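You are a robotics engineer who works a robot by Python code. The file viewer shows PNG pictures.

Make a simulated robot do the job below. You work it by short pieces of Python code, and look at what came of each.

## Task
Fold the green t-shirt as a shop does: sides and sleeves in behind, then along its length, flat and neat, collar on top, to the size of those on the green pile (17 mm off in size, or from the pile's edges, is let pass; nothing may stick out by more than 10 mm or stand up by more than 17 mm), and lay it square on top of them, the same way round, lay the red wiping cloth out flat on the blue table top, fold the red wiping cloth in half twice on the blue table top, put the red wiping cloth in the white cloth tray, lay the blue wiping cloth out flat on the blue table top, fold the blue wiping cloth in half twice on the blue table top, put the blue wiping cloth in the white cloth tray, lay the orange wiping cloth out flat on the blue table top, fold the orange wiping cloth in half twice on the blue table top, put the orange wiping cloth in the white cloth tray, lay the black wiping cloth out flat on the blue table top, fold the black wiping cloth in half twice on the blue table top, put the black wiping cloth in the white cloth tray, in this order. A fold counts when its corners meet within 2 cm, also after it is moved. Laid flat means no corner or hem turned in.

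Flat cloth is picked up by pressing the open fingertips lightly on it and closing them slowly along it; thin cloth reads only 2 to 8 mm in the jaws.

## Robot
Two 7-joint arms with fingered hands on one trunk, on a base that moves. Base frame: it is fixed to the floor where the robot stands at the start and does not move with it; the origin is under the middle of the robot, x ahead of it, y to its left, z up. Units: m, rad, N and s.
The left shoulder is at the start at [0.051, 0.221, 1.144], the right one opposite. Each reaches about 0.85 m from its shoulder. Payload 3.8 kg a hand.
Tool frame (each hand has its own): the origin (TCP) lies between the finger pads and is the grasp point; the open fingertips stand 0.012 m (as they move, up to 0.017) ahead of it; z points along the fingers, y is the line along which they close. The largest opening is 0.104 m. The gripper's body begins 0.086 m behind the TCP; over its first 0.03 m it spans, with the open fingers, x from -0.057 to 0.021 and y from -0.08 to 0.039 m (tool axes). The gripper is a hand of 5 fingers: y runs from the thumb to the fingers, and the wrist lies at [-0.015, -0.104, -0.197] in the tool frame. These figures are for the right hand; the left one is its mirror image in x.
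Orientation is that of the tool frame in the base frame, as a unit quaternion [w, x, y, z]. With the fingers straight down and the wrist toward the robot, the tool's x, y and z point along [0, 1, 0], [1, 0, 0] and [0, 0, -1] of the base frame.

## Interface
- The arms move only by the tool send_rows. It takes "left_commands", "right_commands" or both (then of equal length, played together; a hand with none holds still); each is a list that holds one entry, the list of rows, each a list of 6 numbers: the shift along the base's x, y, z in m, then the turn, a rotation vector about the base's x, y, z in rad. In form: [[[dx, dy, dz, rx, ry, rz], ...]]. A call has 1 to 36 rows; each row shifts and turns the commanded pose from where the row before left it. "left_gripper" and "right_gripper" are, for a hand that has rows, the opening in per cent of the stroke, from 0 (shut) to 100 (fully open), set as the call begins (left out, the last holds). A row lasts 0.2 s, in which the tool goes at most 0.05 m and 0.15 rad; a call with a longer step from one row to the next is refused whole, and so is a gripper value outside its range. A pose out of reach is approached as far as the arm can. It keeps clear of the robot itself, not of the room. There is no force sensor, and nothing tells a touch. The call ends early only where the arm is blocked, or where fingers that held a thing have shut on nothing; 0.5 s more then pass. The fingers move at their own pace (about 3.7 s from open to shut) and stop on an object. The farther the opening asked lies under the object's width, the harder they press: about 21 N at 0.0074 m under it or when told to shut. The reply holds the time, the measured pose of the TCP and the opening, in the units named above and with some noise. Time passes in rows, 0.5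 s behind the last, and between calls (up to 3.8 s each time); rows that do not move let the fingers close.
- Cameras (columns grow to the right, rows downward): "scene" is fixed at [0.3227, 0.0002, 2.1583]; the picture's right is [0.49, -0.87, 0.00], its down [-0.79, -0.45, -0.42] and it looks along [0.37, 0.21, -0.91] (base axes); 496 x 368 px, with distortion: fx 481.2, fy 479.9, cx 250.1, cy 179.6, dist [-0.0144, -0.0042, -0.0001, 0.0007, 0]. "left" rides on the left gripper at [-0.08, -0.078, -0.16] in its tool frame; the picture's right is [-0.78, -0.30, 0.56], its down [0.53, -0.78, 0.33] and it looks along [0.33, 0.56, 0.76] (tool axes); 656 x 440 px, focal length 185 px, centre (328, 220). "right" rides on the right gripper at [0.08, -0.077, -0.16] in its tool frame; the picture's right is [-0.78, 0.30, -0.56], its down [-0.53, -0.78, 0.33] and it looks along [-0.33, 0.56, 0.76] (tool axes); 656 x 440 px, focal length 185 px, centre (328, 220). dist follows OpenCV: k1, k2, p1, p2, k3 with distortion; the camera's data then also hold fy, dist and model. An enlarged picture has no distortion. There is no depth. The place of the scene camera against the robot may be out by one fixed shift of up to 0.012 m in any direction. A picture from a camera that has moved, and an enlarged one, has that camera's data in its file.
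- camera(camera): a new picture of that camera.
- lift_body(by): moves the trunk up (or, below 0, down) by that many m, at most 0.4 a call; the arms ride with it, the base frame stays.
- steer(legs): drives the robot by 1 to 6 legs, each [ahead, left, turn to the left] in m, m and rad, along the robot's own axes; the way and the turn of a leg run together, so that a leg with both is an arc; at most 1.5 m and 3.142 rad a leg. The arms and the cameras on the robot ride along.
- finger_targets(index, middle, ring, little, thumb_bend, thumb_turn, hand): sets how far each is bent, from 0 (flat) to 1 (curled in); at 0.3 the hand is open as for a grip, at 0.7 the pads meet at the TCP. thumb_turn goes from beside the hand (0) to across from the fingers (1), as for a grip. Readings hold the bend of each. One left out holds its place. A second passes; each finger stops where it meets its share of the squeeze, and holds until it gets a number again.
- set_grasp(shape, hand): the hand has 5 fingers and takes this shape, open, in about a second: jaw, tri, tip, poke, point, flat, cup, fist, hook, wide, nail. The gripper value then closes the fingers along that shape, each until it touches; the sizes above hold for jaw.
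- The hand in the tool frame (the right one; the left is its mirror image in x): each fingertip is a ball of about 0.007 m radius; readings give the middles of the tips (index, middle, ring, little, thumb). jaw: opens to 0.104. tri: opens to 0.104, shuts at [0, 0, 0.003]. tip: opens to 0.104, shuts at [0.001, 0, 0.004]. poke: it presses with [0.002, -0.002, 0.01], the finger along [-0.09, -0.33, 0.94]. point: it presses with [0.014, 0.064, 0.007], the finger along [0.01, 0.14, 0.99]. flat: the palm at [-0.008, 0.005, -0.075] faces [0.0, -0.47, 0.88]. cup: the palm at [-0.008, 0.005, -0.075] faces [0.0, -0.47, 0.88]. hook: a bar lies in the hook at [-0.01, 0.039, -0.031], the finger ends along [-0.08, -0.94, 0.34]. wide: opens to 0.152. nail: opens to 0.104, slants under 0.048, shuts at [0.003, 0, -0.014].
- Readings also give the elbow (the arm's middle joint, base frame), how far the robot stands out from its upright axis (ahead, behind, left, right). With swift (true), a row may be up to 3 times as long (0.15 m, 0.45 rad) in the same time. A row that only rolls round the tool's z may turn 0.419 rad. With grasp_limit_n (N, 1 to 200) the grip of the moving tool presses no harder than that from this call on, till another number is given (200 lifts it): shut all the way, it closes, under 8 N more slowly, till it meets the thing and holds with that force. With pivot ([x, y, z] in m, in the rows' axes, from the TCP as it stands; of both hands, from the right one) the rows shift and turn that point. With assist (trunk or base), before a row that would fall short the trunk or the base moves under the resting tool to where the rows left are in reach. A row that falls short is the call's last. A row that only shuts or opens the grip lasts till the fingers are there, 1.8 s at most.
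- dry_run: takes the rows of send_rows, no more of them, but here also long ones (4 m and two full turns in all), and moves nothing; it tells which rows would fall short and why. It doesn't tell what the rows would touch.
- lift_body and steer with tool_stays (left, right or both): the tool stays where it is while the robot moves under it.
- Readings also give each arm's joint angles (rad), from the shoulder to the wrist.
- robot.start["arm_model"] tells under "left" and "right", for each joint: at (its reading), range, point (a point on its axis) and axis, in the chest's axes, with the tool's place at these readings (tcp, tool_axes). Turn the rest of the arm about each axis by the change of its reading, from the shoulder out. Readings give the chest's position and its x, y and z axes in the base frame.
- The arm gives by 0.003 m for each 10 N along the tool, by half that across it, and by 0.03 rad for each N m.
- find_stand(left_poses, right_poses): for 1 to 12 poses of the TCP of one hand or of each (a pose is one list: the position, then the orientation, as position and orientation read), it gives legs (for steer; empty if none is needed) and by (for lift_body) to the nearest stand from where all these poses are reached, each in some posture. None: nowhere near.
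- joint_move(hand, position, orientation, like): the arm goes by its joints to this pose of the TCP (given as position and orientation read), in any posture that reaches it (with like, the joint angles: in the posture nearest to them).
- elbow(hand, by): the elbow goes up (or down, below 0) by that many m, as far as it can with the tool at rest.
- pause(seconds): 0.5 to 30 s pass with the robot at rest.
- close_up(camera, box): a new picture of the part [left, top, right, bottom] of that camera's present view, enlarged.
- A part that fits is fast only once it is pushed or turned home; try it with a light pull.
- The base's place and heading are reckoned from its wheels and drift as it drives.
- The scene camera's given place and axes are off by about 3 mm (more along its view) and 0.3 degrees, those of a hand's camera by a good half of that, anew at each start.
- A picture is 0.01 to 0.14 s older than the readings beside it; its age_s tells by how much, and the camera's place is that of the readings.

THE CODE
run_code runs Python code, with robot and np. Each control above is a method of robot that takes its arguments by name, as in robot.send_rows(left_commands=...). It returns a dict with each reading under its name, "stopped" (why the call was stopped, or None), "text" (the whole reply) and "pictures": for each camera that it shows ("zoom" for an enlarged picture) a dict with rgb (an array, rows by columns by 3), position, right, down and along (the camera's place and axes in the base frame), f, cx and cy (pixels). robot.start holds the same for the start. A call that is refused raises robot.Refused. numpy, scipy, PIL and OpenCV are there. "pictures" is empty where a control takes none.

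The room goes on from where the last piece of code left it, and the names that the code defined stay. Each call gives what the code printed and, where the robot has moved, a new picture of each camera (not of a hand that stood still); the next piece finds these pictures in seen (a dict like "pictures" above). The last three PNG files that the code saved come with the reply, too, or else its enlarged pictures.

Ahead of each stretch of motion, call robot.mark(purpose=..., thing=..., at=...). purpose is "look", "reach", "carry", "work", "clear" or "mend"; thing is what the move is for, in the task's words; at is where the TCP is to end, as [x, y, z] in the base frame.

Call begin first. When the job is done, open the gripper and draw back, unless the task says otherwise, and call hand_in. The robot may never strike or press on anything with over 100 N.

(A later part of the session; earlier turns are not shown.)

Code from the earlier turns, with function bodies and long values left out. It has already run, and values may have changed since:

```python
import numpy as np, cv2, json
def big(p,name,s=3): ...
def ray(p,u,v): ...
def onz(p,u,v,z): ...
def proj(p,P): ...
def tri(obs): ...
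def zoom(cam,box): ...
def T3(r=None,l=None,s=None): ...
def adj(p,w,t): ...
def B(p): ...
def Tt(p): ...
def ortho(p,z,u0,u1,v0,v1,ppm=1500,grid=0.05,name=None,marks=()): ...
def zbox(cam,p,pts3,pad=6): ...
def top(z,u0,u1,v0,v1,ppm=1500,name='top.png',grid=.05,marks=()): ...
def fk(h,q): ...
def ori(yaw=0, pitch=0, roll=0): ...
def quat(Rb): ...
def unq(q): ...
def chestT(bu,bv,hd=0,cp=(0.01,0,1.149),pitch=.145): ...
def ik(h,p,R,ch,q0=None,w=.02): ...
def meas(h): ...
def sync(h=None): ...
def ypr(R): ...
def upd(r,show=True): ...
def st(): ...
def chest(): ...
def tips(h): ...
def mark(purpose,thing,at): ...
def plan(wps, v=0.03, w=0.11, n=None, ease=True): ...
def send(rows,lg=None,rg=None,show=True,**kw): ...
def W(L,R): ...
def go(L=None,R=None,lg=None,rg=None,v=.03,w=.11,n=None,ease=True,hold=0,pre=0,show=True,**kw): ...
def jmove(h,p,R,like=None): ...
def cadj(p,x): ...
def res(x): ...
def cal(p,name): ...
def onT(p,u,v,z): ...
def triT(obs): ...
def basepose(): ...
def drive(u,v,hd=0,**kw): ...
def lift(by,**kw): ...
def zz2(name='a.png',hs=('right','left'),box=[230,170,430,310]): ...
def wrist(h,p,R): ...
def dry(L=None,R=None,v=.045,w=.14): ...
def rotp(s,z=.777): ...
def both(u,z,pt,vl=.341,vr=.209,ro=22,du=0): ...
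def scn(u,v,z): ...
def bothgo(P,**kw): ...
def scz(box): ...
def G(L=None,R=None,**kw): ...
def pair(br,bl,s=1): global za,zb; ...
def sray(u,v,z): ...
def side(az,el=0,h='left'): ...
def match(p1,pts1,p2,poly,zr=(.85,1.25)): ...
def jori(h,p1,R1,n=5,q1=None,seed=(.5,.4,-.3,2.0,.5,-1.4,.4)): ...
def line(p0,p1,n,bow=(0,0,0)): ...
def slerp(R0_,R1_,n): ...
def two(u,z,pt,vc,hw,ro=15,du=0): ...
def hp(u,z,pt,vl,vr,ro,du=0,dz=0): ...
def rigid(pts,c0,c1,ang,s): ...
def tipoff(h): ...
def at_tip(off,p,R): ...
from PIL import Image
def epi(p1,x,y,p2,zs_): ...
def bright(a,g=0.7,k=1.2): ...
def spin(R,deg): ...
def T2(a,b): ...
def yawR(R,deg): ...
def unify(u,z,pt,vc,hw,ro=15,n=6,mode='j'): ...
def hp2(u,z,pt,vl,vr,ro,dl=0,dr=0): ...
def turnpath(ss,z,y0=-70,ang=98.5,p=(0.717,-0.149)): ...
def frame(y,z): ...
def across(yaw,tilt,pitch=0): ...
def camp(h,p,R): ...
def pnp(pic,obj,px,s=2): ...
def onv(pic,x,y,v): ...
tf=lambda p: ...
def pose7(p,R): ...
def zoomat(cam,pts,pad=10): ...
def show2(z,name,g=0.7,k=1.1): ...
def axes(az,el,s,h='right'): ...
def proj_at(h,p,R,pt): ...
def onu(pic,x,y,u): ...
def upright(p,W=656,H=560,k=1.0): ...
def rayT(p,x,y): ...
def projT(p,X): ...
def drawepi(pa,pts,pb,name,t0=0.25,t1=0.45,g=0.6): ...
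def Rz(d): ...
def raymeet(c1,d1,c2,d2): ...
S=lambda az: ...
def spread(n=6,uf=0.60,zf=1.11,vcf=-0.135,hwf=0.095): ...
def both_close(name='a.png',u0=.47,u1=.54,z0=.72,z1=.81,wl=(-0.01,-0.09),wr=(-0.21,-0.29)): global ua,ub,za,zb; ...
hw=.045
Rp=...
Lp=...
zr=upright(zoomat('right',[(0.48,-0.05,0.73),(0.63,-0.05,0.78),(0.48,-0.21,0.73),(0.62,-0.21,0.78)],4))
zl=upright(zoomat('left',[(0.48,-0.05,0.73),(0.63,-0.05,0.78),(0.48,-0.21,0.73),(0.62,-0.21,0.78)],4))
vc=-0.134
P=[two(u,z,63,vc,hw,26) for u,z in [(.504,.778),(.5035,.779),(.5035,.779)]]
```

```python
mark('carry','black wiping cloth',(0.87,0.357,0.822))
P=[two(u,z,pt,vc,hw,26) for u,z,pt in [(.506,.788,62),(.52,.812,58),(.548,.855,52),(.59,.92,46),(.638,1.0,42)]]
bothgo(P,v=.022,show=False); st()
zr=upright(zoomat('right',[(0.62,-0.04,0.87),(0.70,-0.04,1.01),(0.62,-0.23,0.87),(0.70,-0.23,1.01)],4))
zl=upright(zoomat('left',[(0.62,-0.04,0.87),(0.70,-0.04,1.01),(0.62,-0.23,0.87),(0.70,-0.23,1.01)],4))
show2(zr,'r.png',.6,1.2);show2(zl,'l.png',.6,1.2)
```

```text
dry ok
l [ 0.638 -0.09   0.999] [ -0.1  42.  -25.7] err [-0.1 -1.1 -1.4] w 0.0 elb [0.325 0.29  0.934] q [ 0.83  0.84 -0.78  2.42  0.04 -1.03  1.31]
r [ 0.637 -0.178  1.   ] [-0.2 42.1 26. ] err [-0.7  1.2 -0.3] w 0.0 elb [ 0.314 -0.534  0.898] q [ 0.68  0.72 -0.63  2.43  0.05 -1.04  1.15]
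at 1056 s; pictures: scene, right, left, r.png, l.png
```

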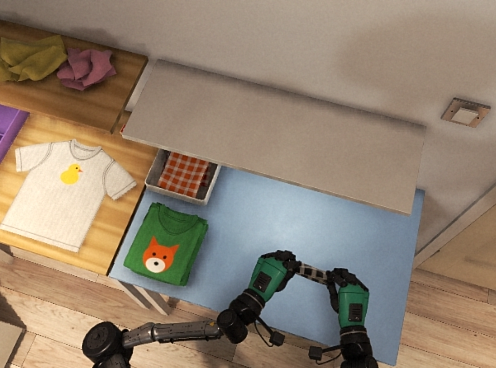

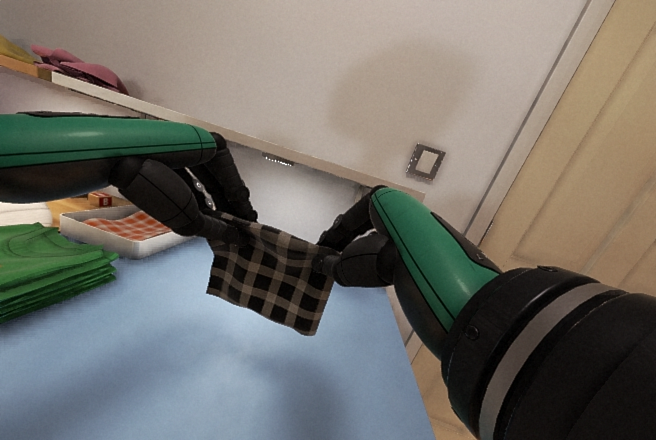

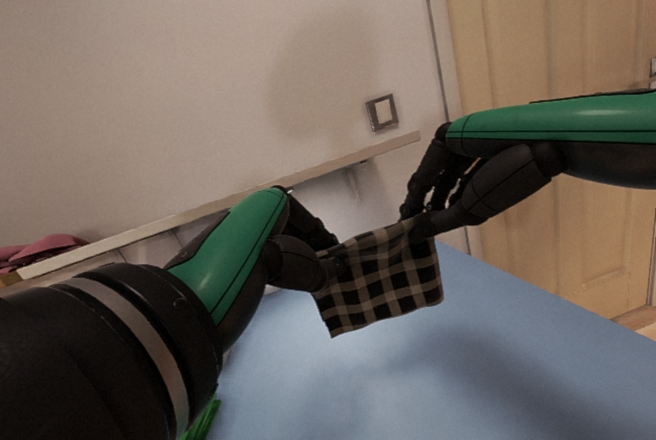

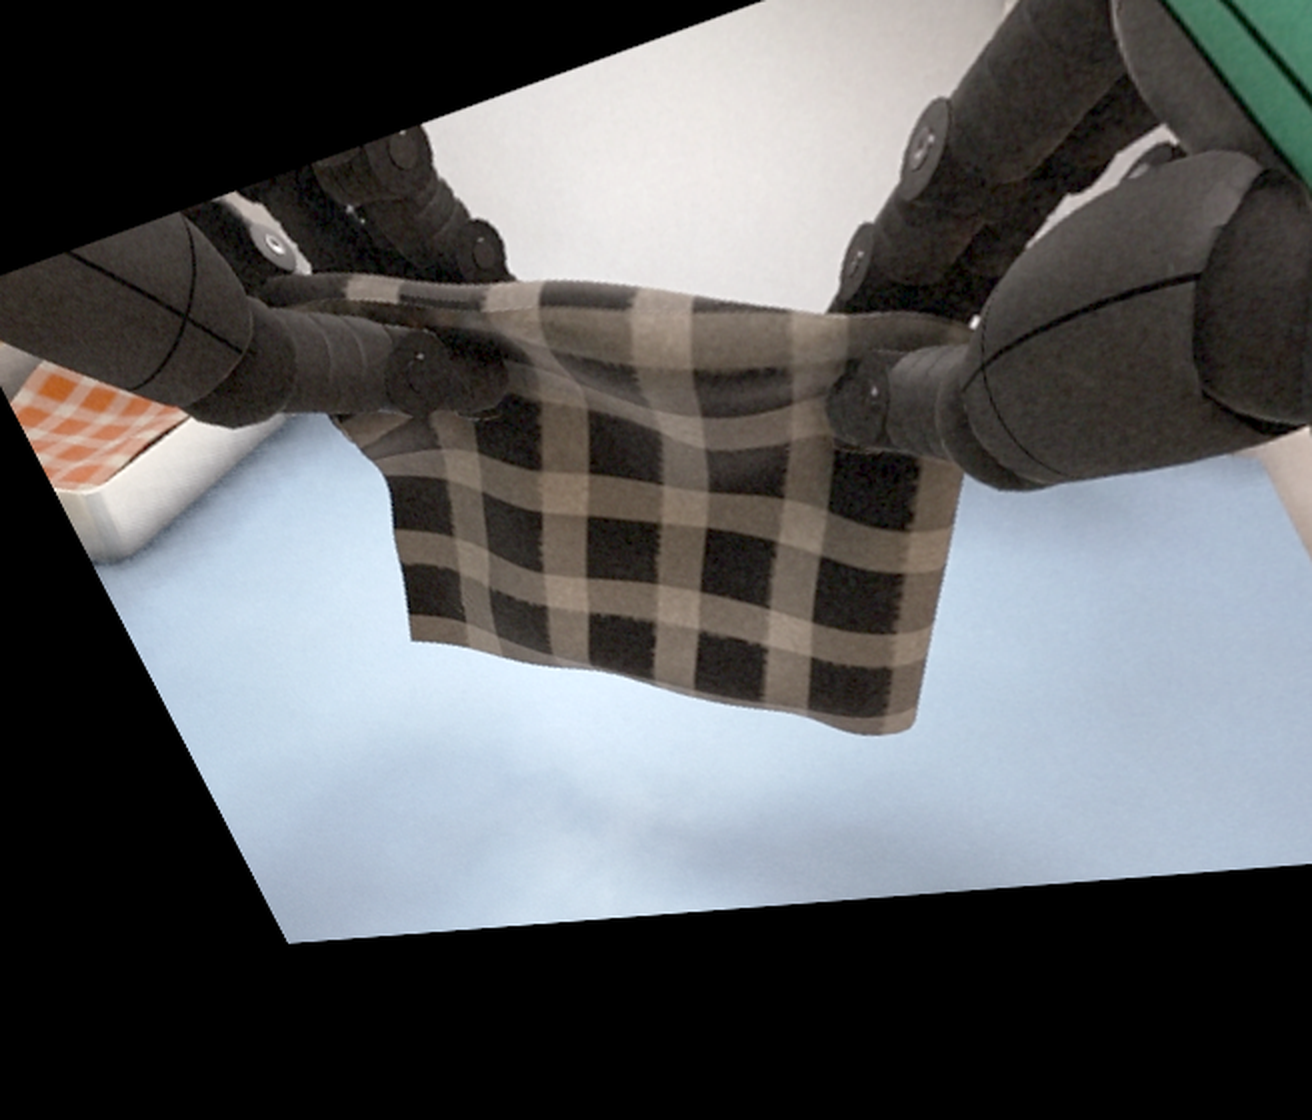

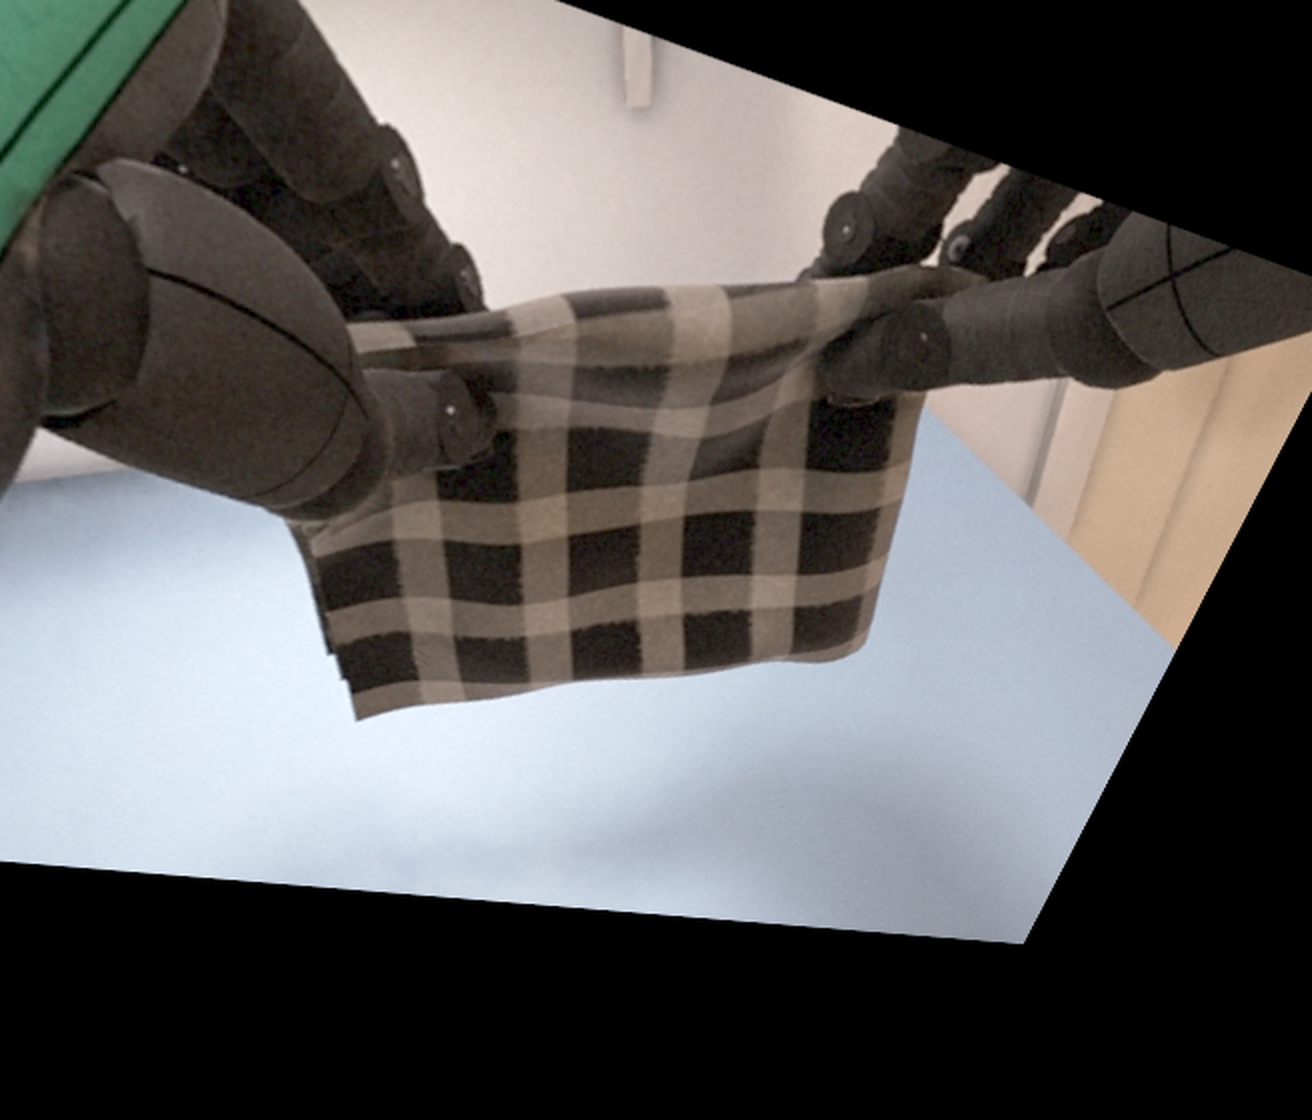

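```python
print('bl',T2((412,641),(357,720)),'mid',T2((675,690),(662,676)),'br',T2((910,728),(862,650)))
print('X',T2((680,615),(662,600)),T2((682,508),(662,506)))
print('base',basepose())
r=drive(0.20,0.32)
zz=top(0.79,0.76,1.0,0.16,0.46,2400,'top.png',grid=.02)
```

```text
bl ([0.65, -0.055, 0.89], np.float64(3.7)) mid ([0.641, -0.138, 0.896], np.float64(2.3)) br ([0.649, -0.202, 0.887], np.float64(0.6))
X ([0.643, -0.139, 0.922], np.float64(2.6)) ([0.644, -0.138, 0.953], np.float64(0.4))
base (np.float64(0.11315052567043135), np.float64(-0.13561842994410847), np.float64(0.0008846823696742334))
l [0.723 0.369 0.999] [  0.1  42.2 -25.8] err [0. 0. 0.] w 0.0 elb [0.408 0.748 0.934] q [ 0.84  0.84 -0.78  2.42  0.04 -1.03  1.31]
r [0.722 0.281 0.999] [ 0.1 41.7 25.8] err [0. 0. 0.] w 0.0 elb [ 0.4   -0.076  0.898] q [ 0.69  0.72 -0.63  2.43  0.06 -1.05  1.15]
base [0.2   0.324 0.005] [0.55, 0.36, 0.49, 0.47]
at 1060 s; pictures: scene, right, left, top.png
```

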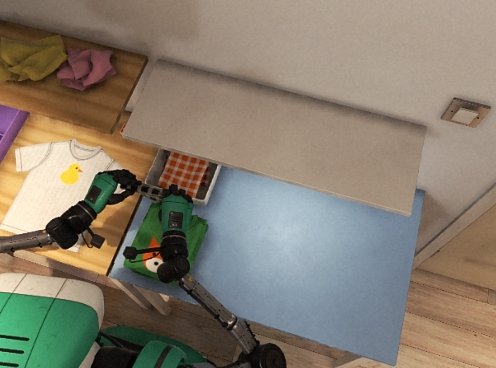

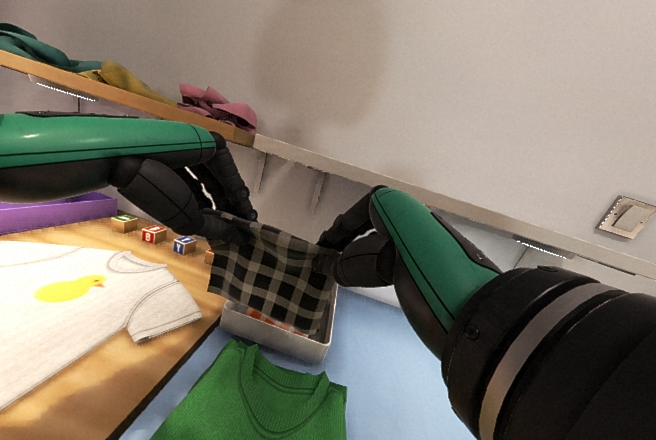

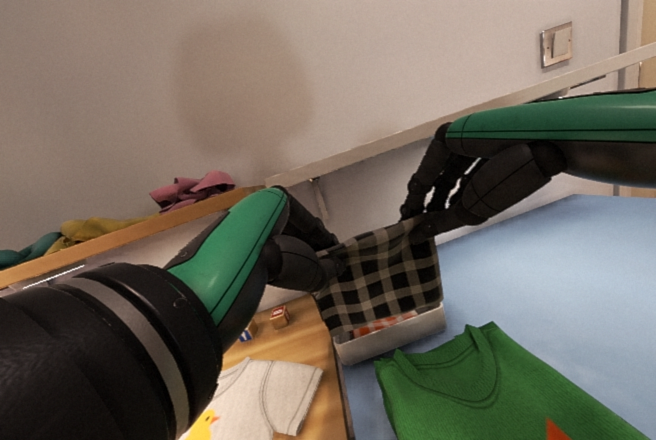

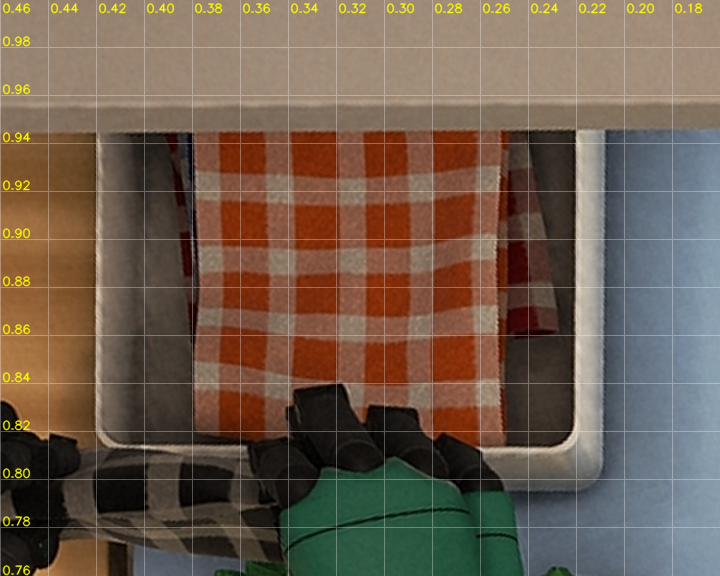

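```python
zr=upright(zoomat('right',[(0.79,0.43,0.756),(0.79,0.20,0.756),(0.95,0.43,0.83),(0.95,0.20,0.83)],4))
zl=upright(zoomat('left',[(0.79,0.43,0.756),(0.79,0.20,0.756),(0.95,0.43,0.83),(0.95,0.20,0.83)],4))
show2(zr,'r.png',.6,1.2);show2(zl,'l.png',.6,1.2)
```

```text
at 1060 s; pictures: r.png, l.png
```

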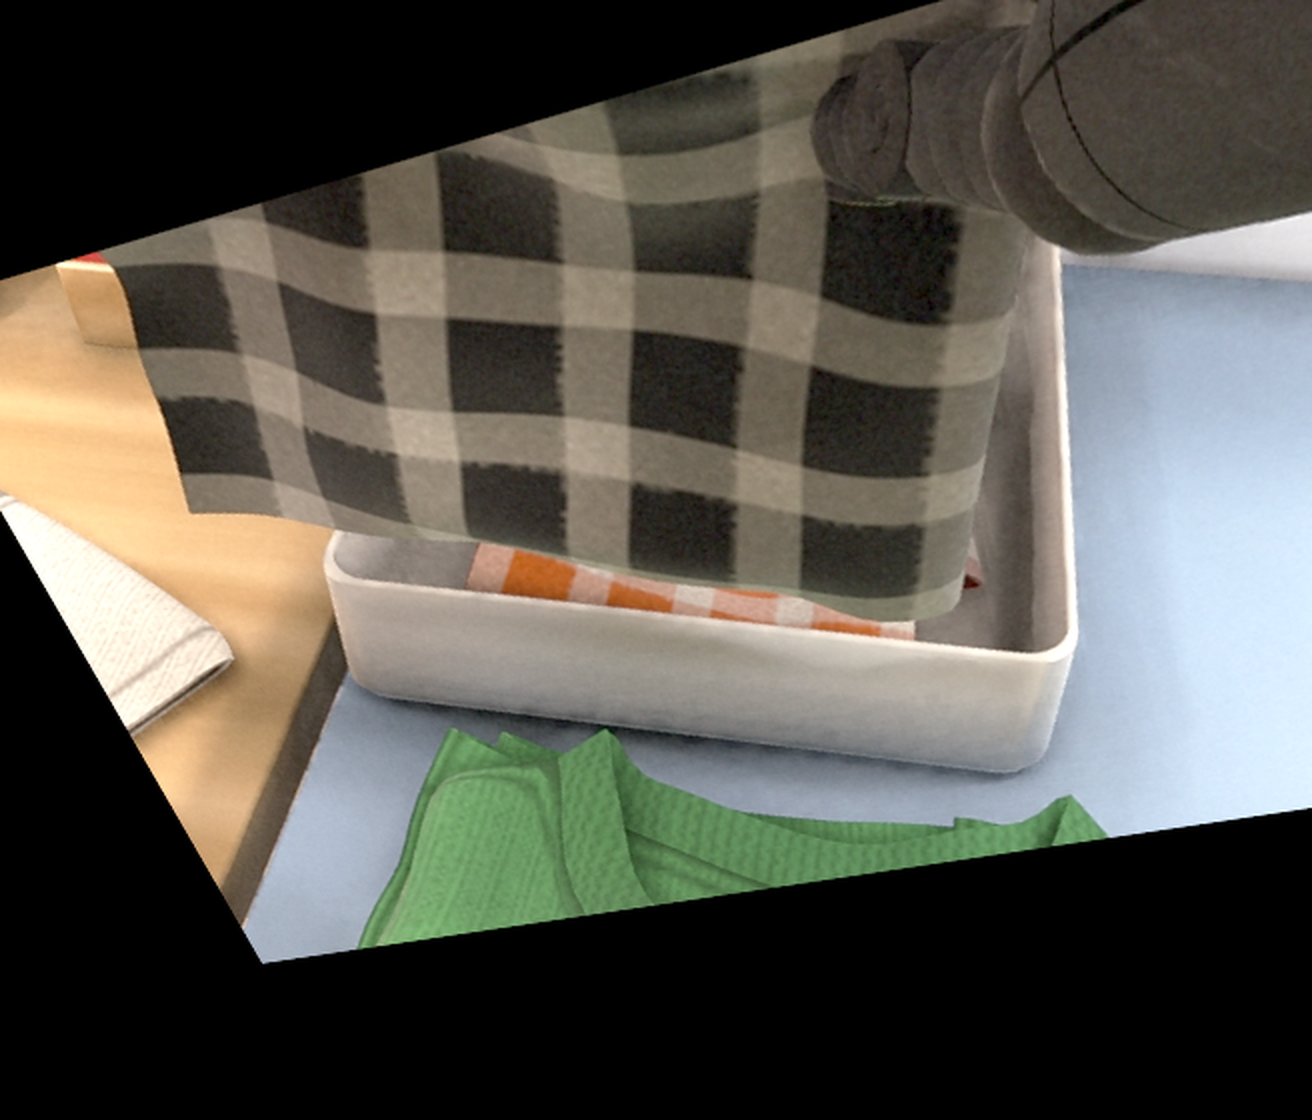

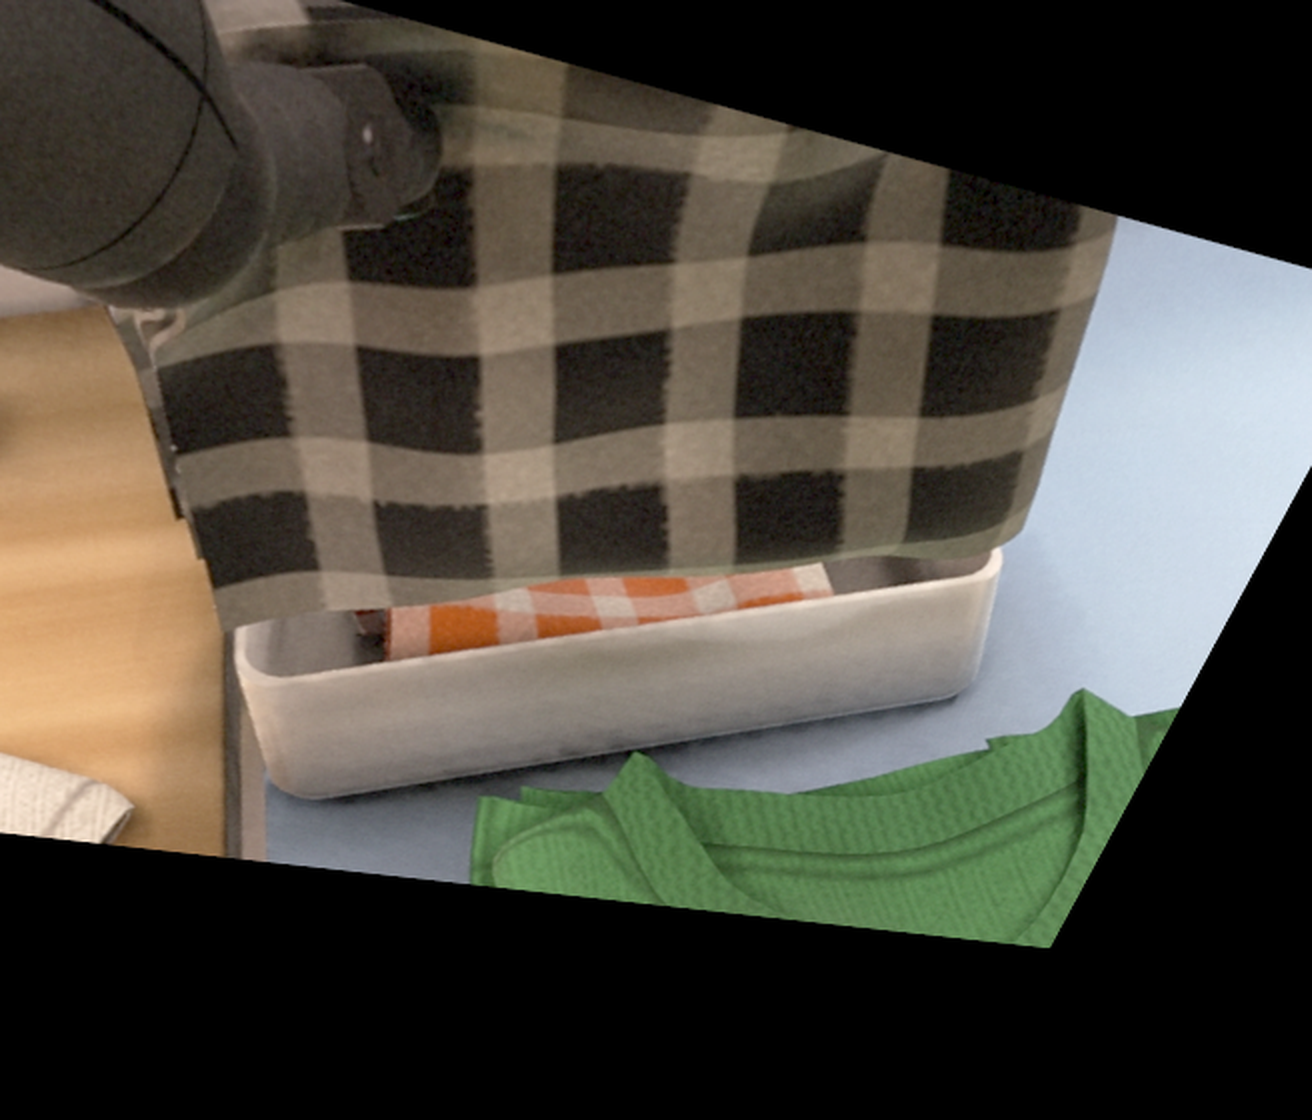

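```python
print('rim L',T2((336,577),(258,680)),'rim R',T2((1062,656),(990,572)))
for n,p,pic in [('R cam rim left',(325,562),zr),('R cam rim right',(1077,630),zr),('L cam rim left',(237,655),zl),('L cam rim right',(1001,555),zl),('R near mid',(700,618),zr),('L near mid',(620,630),zl)]:
    print(n,onT(pic,p[0]/2,p[1]/2,0.808).round(4))
for n,p,pic in [('orange L',(470,585),zr),('orange R',(914,630),zr),('orange L',(386,650),zl),('orange R',(830,585),zl)]:
    print(n,onT(pic,p[0]/2,p[1]/2,0.785).round(4))
print('orange X',T2((694,600),(615,607)),T2((794,612),(712,597)))
```

```text
rim L ([0.814, 0.415, 0.791], np.float64(1.1)) rim R ([0.812, 0.216, 0.794], np.float64(3.2))
R cam rim left [0.804 0.412 0.808]
R cam rim right [0.811 0.215 0.808]
L cam rim left [0.807 0.417 0.808]
L cam rim right [0.802 0.219 0.808]
R near mid [0.8   0.31  0.808]
L near mid [0.796 0.323 0.808]
orange L [0.823 0.379 0.785]
orange R [0.826 0.254 0.785]
orange L [0.823 0.382 0.785]
orange R [0.822 0.258 0.785]
orange X ([0.838, 0.317, 0.773], np.float64(1.1)) ([0.841, 0.287, 0.77], np.float64(2.0))
at 1060 s; pictures: none, as the robot has not moved
```

```python
vc=0.312
P=[two(u,z,pt,vc,hw,26) for u,z,pt in [(.765,.987,46),(.81,.963,51),(.88,.937,56),(.942,.917,57)]]
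bothgo(P,v=.02,show=False); st()
zr=upright(zoomat('right',[(0.93,0.41,0.77),(0.93,0.22,0.77),(1.0,0.41,0.90),(1.0,0.22,0.90)],4))
zl=upright(zoomat('left',[(0.93,0.41,0.77),(0.93,0.22,0.77),(1.0,0.41,0.90),(1.0,0.22,0.90)],4))
show2(zr,'r.png',.6,1.2);show2(zl,'l.png',.6,1.2)
```

```text
dry ok
l [0.942 0.357 0.917] [  0.2  57.  -26.4] err [-0.5 -0.4  0.1] w 0.0 elb [0.459 0.621 0.884] q [ 0.87  0.33 -0.69  1.41 -0.62 -0.23  1.47]
r [0.942 0.267 0.917] [-0.  56.8 26.2] err [-0.2 -0.   0.3] w 0.0 elb [0.45  0.021 0.875] q [ 0.81  0.34 -0.58  1.44 -0.36 -0.18  1.16]
at 1063 s; pictures: scene, right, left, r.png, l.png
```

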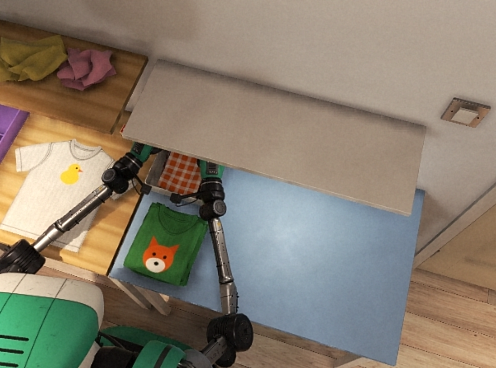

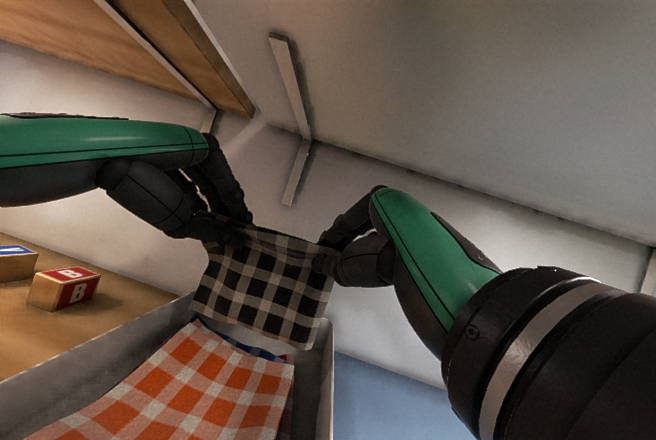

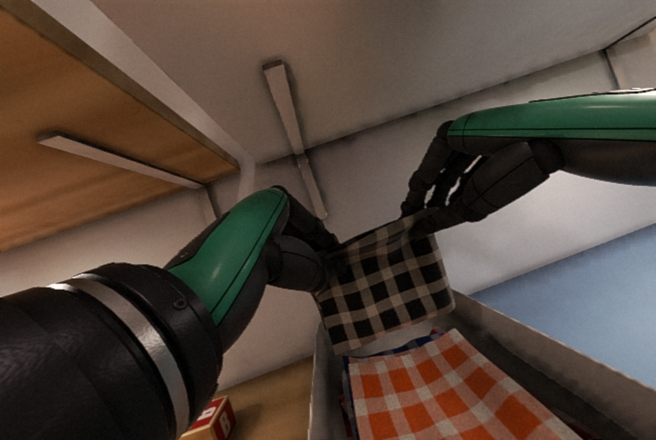

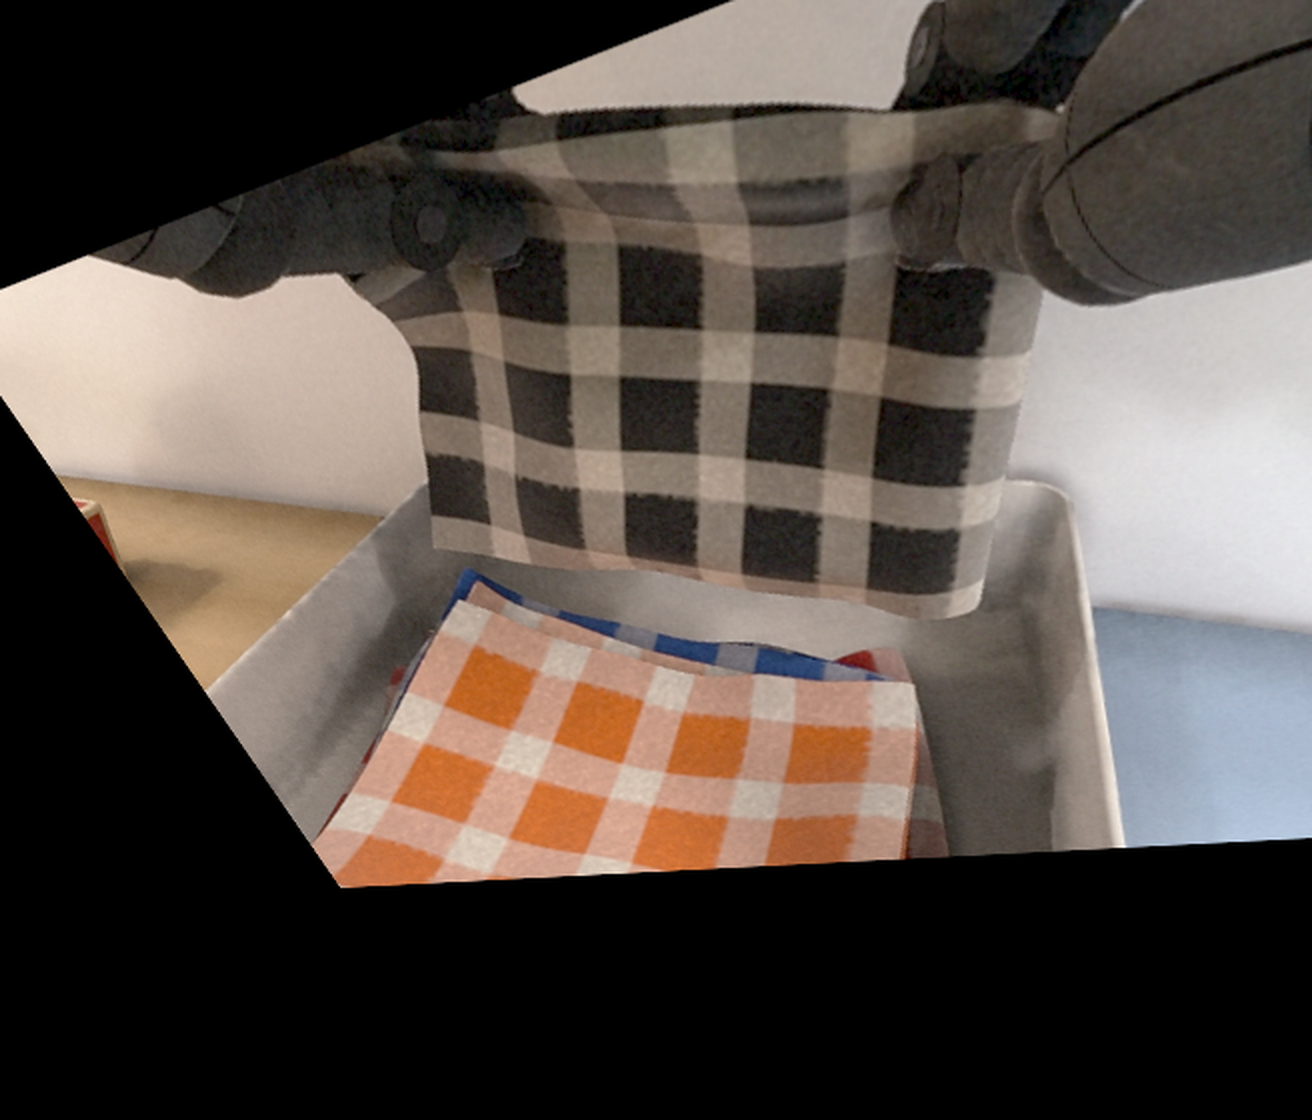

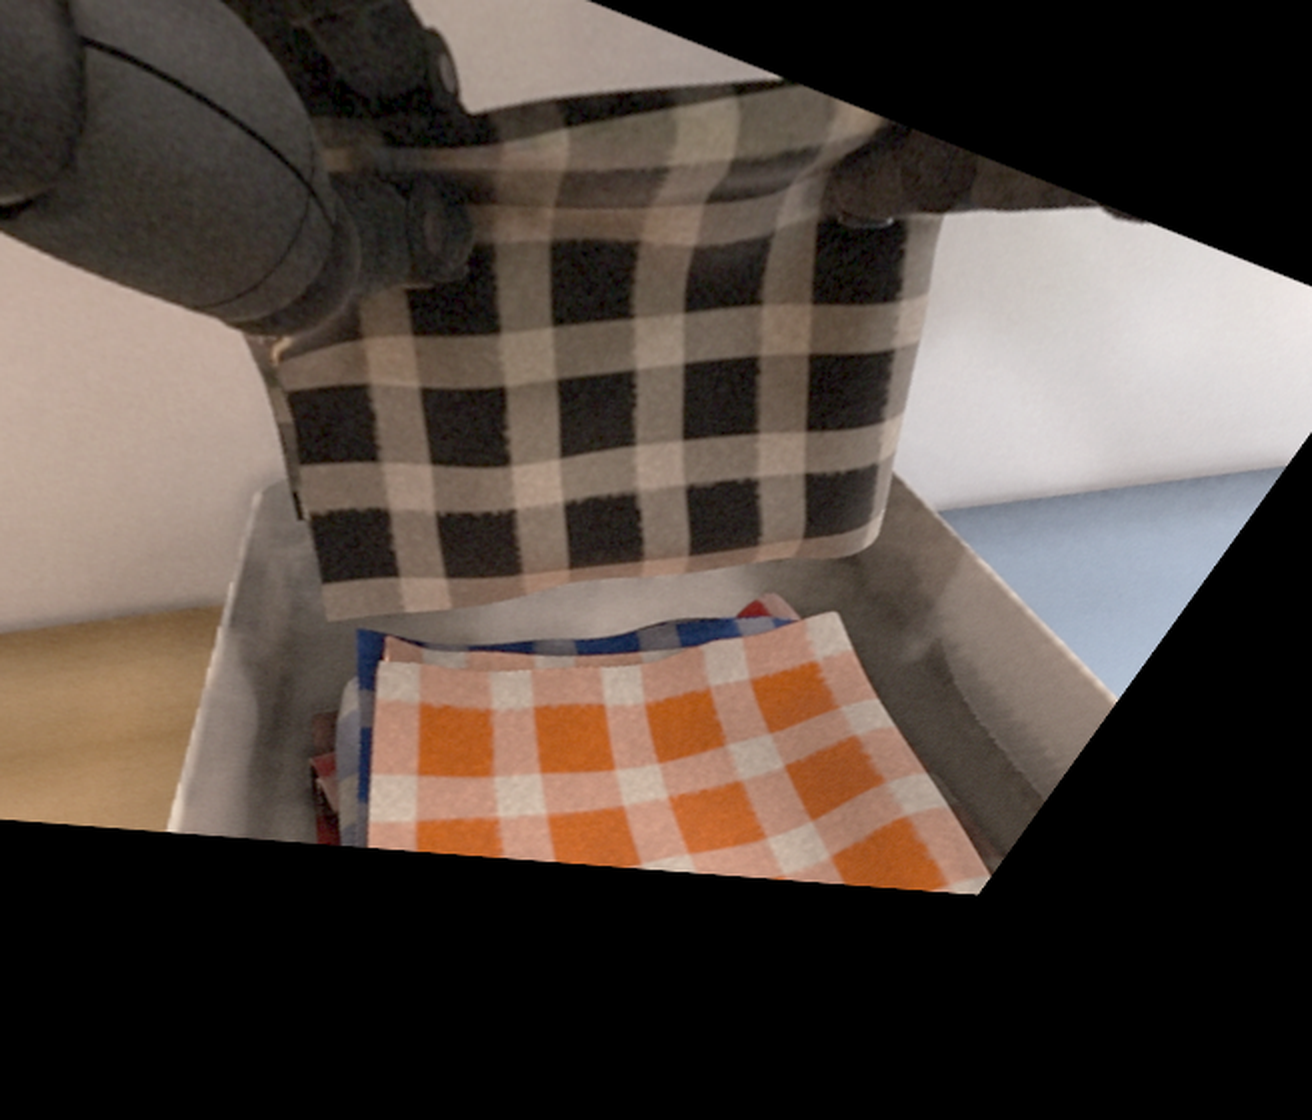

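```python
print('black bl',T2((434,547),(330,621)),'mid',T2((720,584),(665,576)),'br',T2((972,610),(872,545)))
print('orange fl',T2((458,601),(380,660)),'fm',T2((672,672),(622,666)),'fr',T2((914,684),(836,612)))
print('orange 2nd row',T2((640,782),(643,786)),T2((410,718),(393,797)),T2((885,800),(862,720)))
print('blue fl',T2((467,569),(358,629)),'C',T2((476,581),(386,637)))
```

```text
black bl ([0.959, 0.389, 0.807], np.float64(1.7)) mid ([0.949, 0.306, 0.815], np.float64(0.3)) br ([0.957, 0.246, 0.812], np.float64(1.6))
orange fl ([0.949, 0.378, 0.799], np.float64(4.0)) fm ([0.948, 0.317, 0.788], np.float64(2.8)) fr ([0.951, 0.256, 0.793], np.float64(1.6))
orange 2nd row ([0.92, 0.318, 0.773], np.float64(0.7)) ([0.916, 0.377, 0.785], np.float64(3.9)) ([0.922, 0.259, 0.78], np.float64(0.7))
blue fl ([0.967, 0.384, 0.797], np.float64(3.4)) C ([0.957, 0.377, 0.8], np.float64(3.3))
at 1063 s; pictures: none, as the robot has not moved
```

```python
P=[two(u,z,pt,vc,hw,26) for u,z,pt in [(.938,.899,56),(.927,.886,53),(.909,.872,46),(.892,.855,37),(.878,.838,27),(.869,.825,18),(.864,.816,12)]]
bothgo(P,v=.012,w=.08,show=False); st()
zr=upright(zoomat('right',[(0.83,0.41,0.77),(0.83,0.22,0.77),(0.98,0.41,0.82),(0.98,0.22,0.82)],4))
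zl=upright(zoomat('left',[(0.83,0.41,0.77),(0.83,0.22,0.77),(0.98,0.41,0.82),(0.98,0.22,0.82)],4))
show2(zr,'r.png',.6,1.2);show2(zl,'l.png',.6,1.2)
```

```text
dry ok
l [0.864 0.357 0.816] [ -0.1  11.7 -26. ] err [-0.3  0.1  0. ] w 0.0 elb [0.49  0.686 0.963] q [ 1.21  0.59 -1.17  1.55  0.62 -0.76  1.16]
r [0.863 0.267 0.816] [ 0.1 12.1 26.2] err [-1.   0.   0.3] w 0.0 elb [ 0.473 -0.044  0.938] q [ 1.06  0.61 -0.98  1.59  0.62 -0.79  1.02]
at 1067 s; pictures: scene, right, left, r.png, l.png
```

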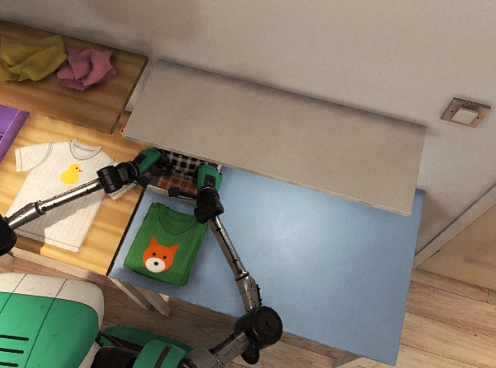

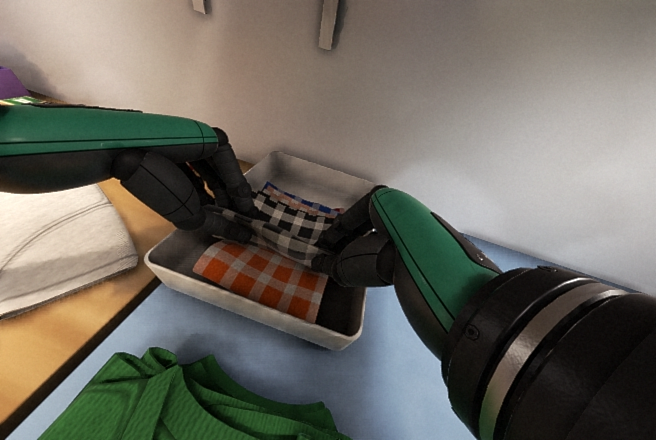

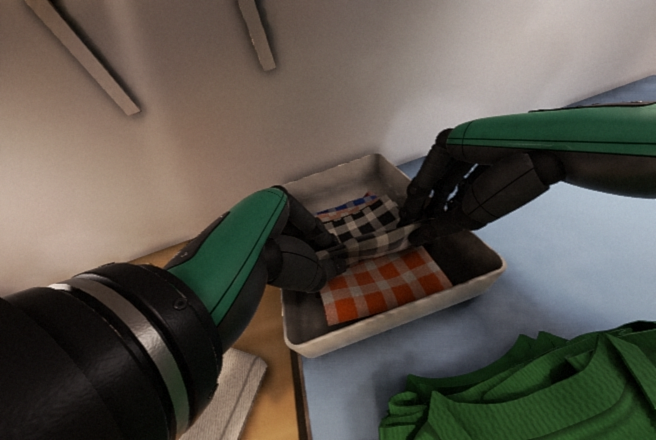

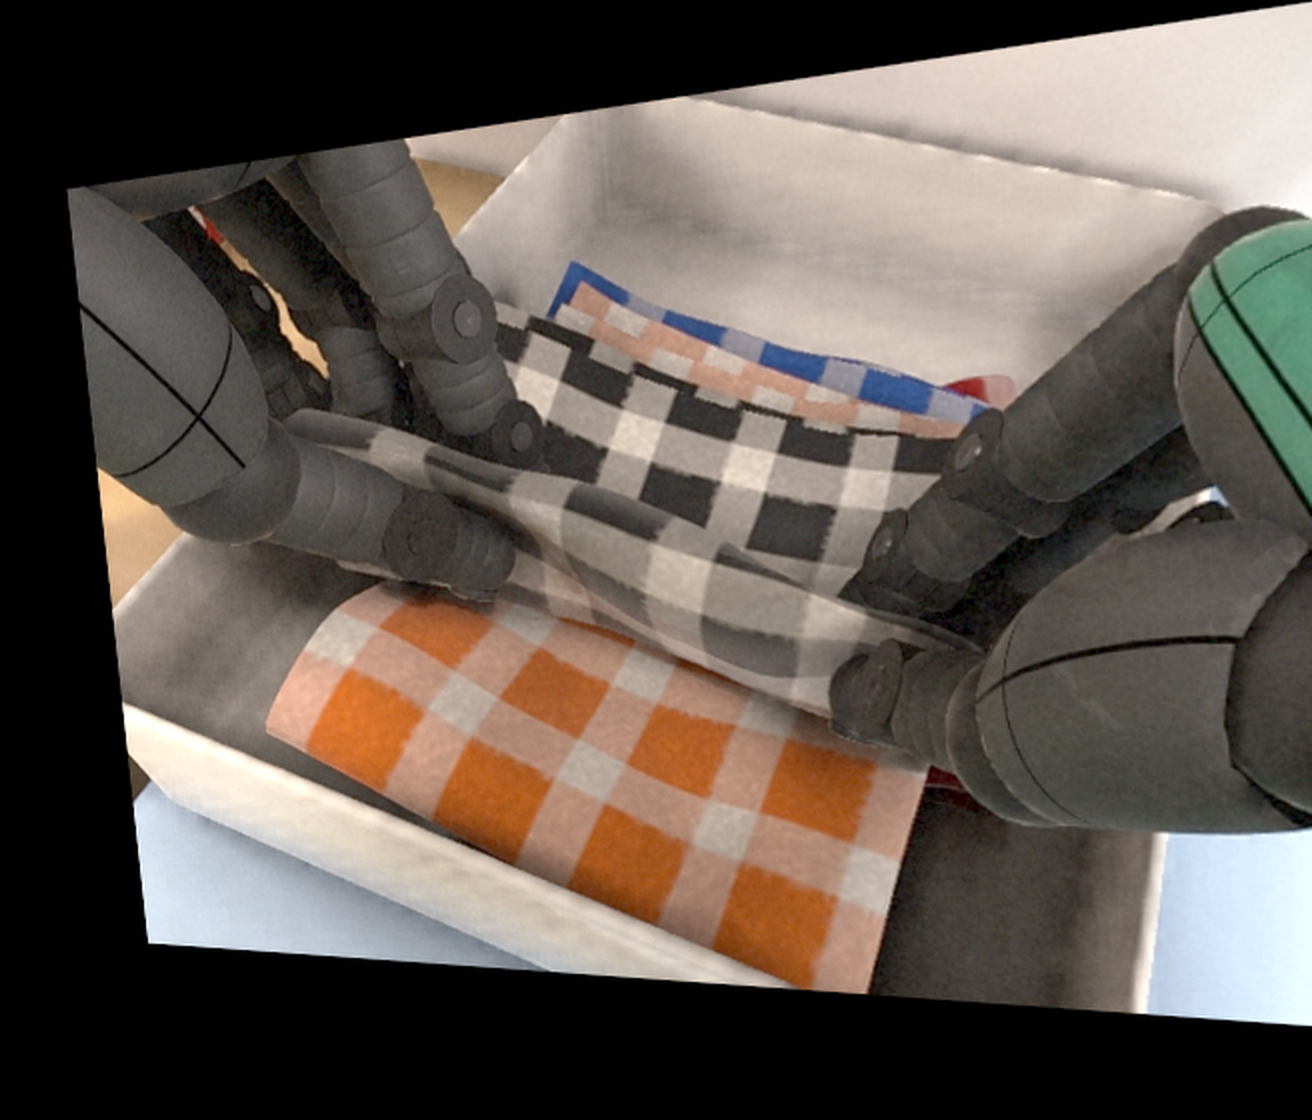

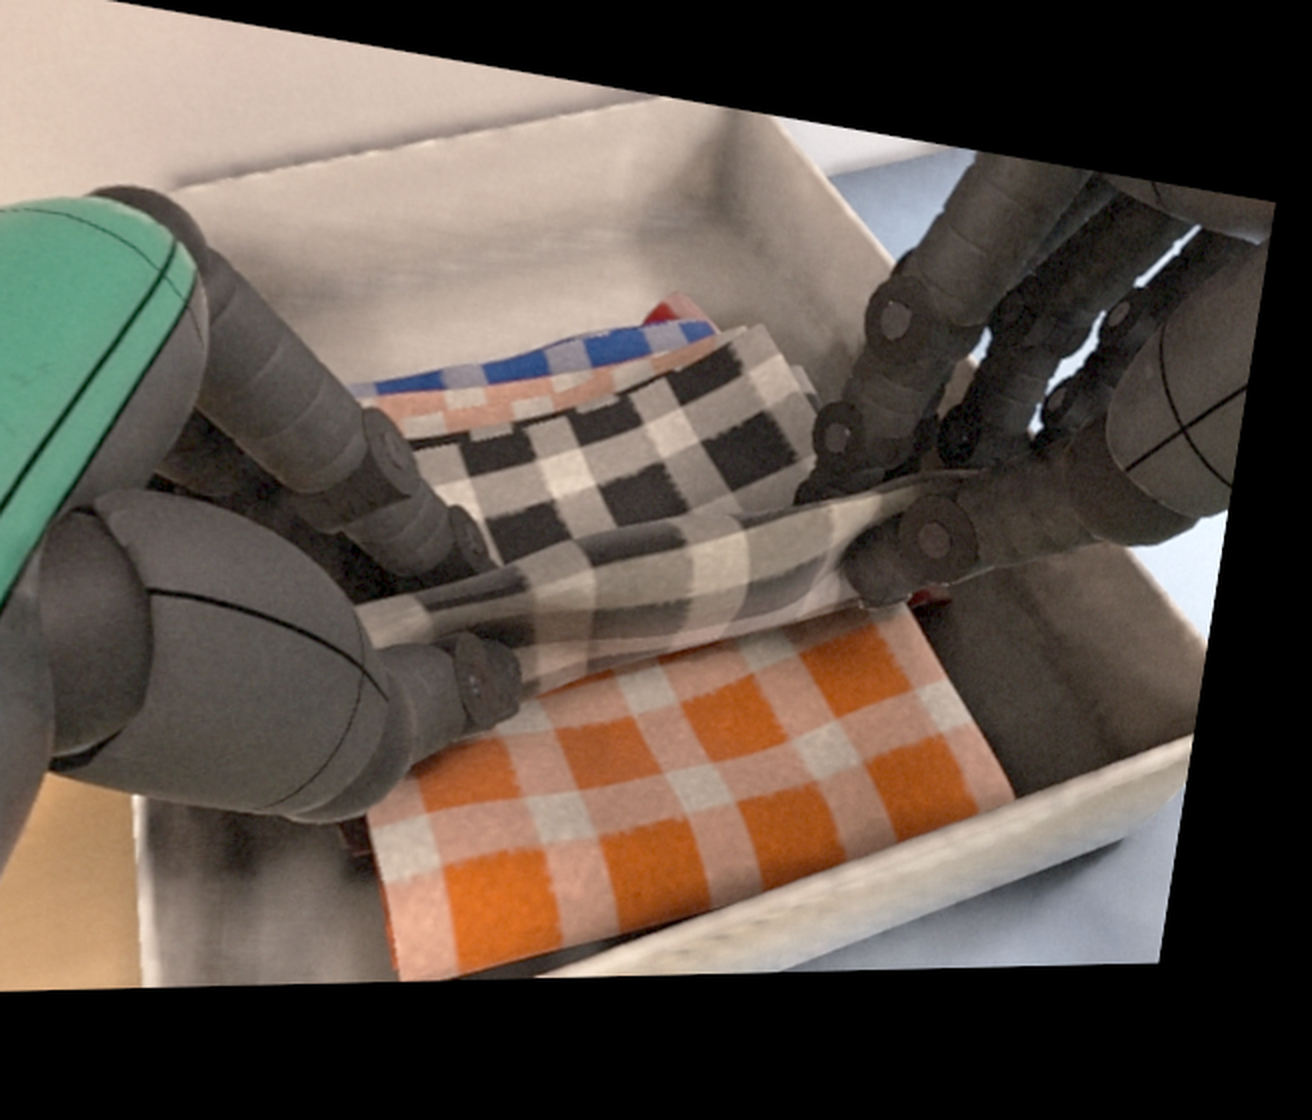

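```python
mark('clear','black wiping cloth',(0.79,0.357,0.91))
P=[two(u,z,pt,vc,hw,26) for u,z,pt in [(.856,.820,12),(.843,.836,15),(.833,.880,24)]]
bothgo(P,v=.010,lg=24,rg=24,pre=4,show=False); st()
zr=upright(zoomat('right',[(0.80,0.41,0.77),(0.80,0.22,0.77),(0.98,0.41,0.81),(0.98,0.22,0.81)],4))
zl=upright(zoomat('left',[(0.80,0.41,0.77),(0.80,0.22,0.77),(0.98,0.41,0.81),(0.98,0.22,0.81)],4))
show2(zr,'r.png',.6,1.2);show2(zl,'l.png',.6,1.2)
```

```text
dry ok
l [0.832 0.356 0.88 ] [  0.   23.9 -26. ] err [-0.8 -0.5  0.2] w 0.0263 elb [0.467 0.715 0.962] q [ 1.14  0.71 -1.11  1.85  0.34 -0.81  1.34]
r [0.832 0.267 0.881] [-0.2 23.9 26.1] err [-0.9 -0.2  0.7] w 0.0258 elb [ 0.449 -0.073  0.938] q [ 0.99  0.72 -0.92  1.88  0.37 -0.82  1.19]
at 1071 s; pictures: scene, right, left, r.png, l.png
```

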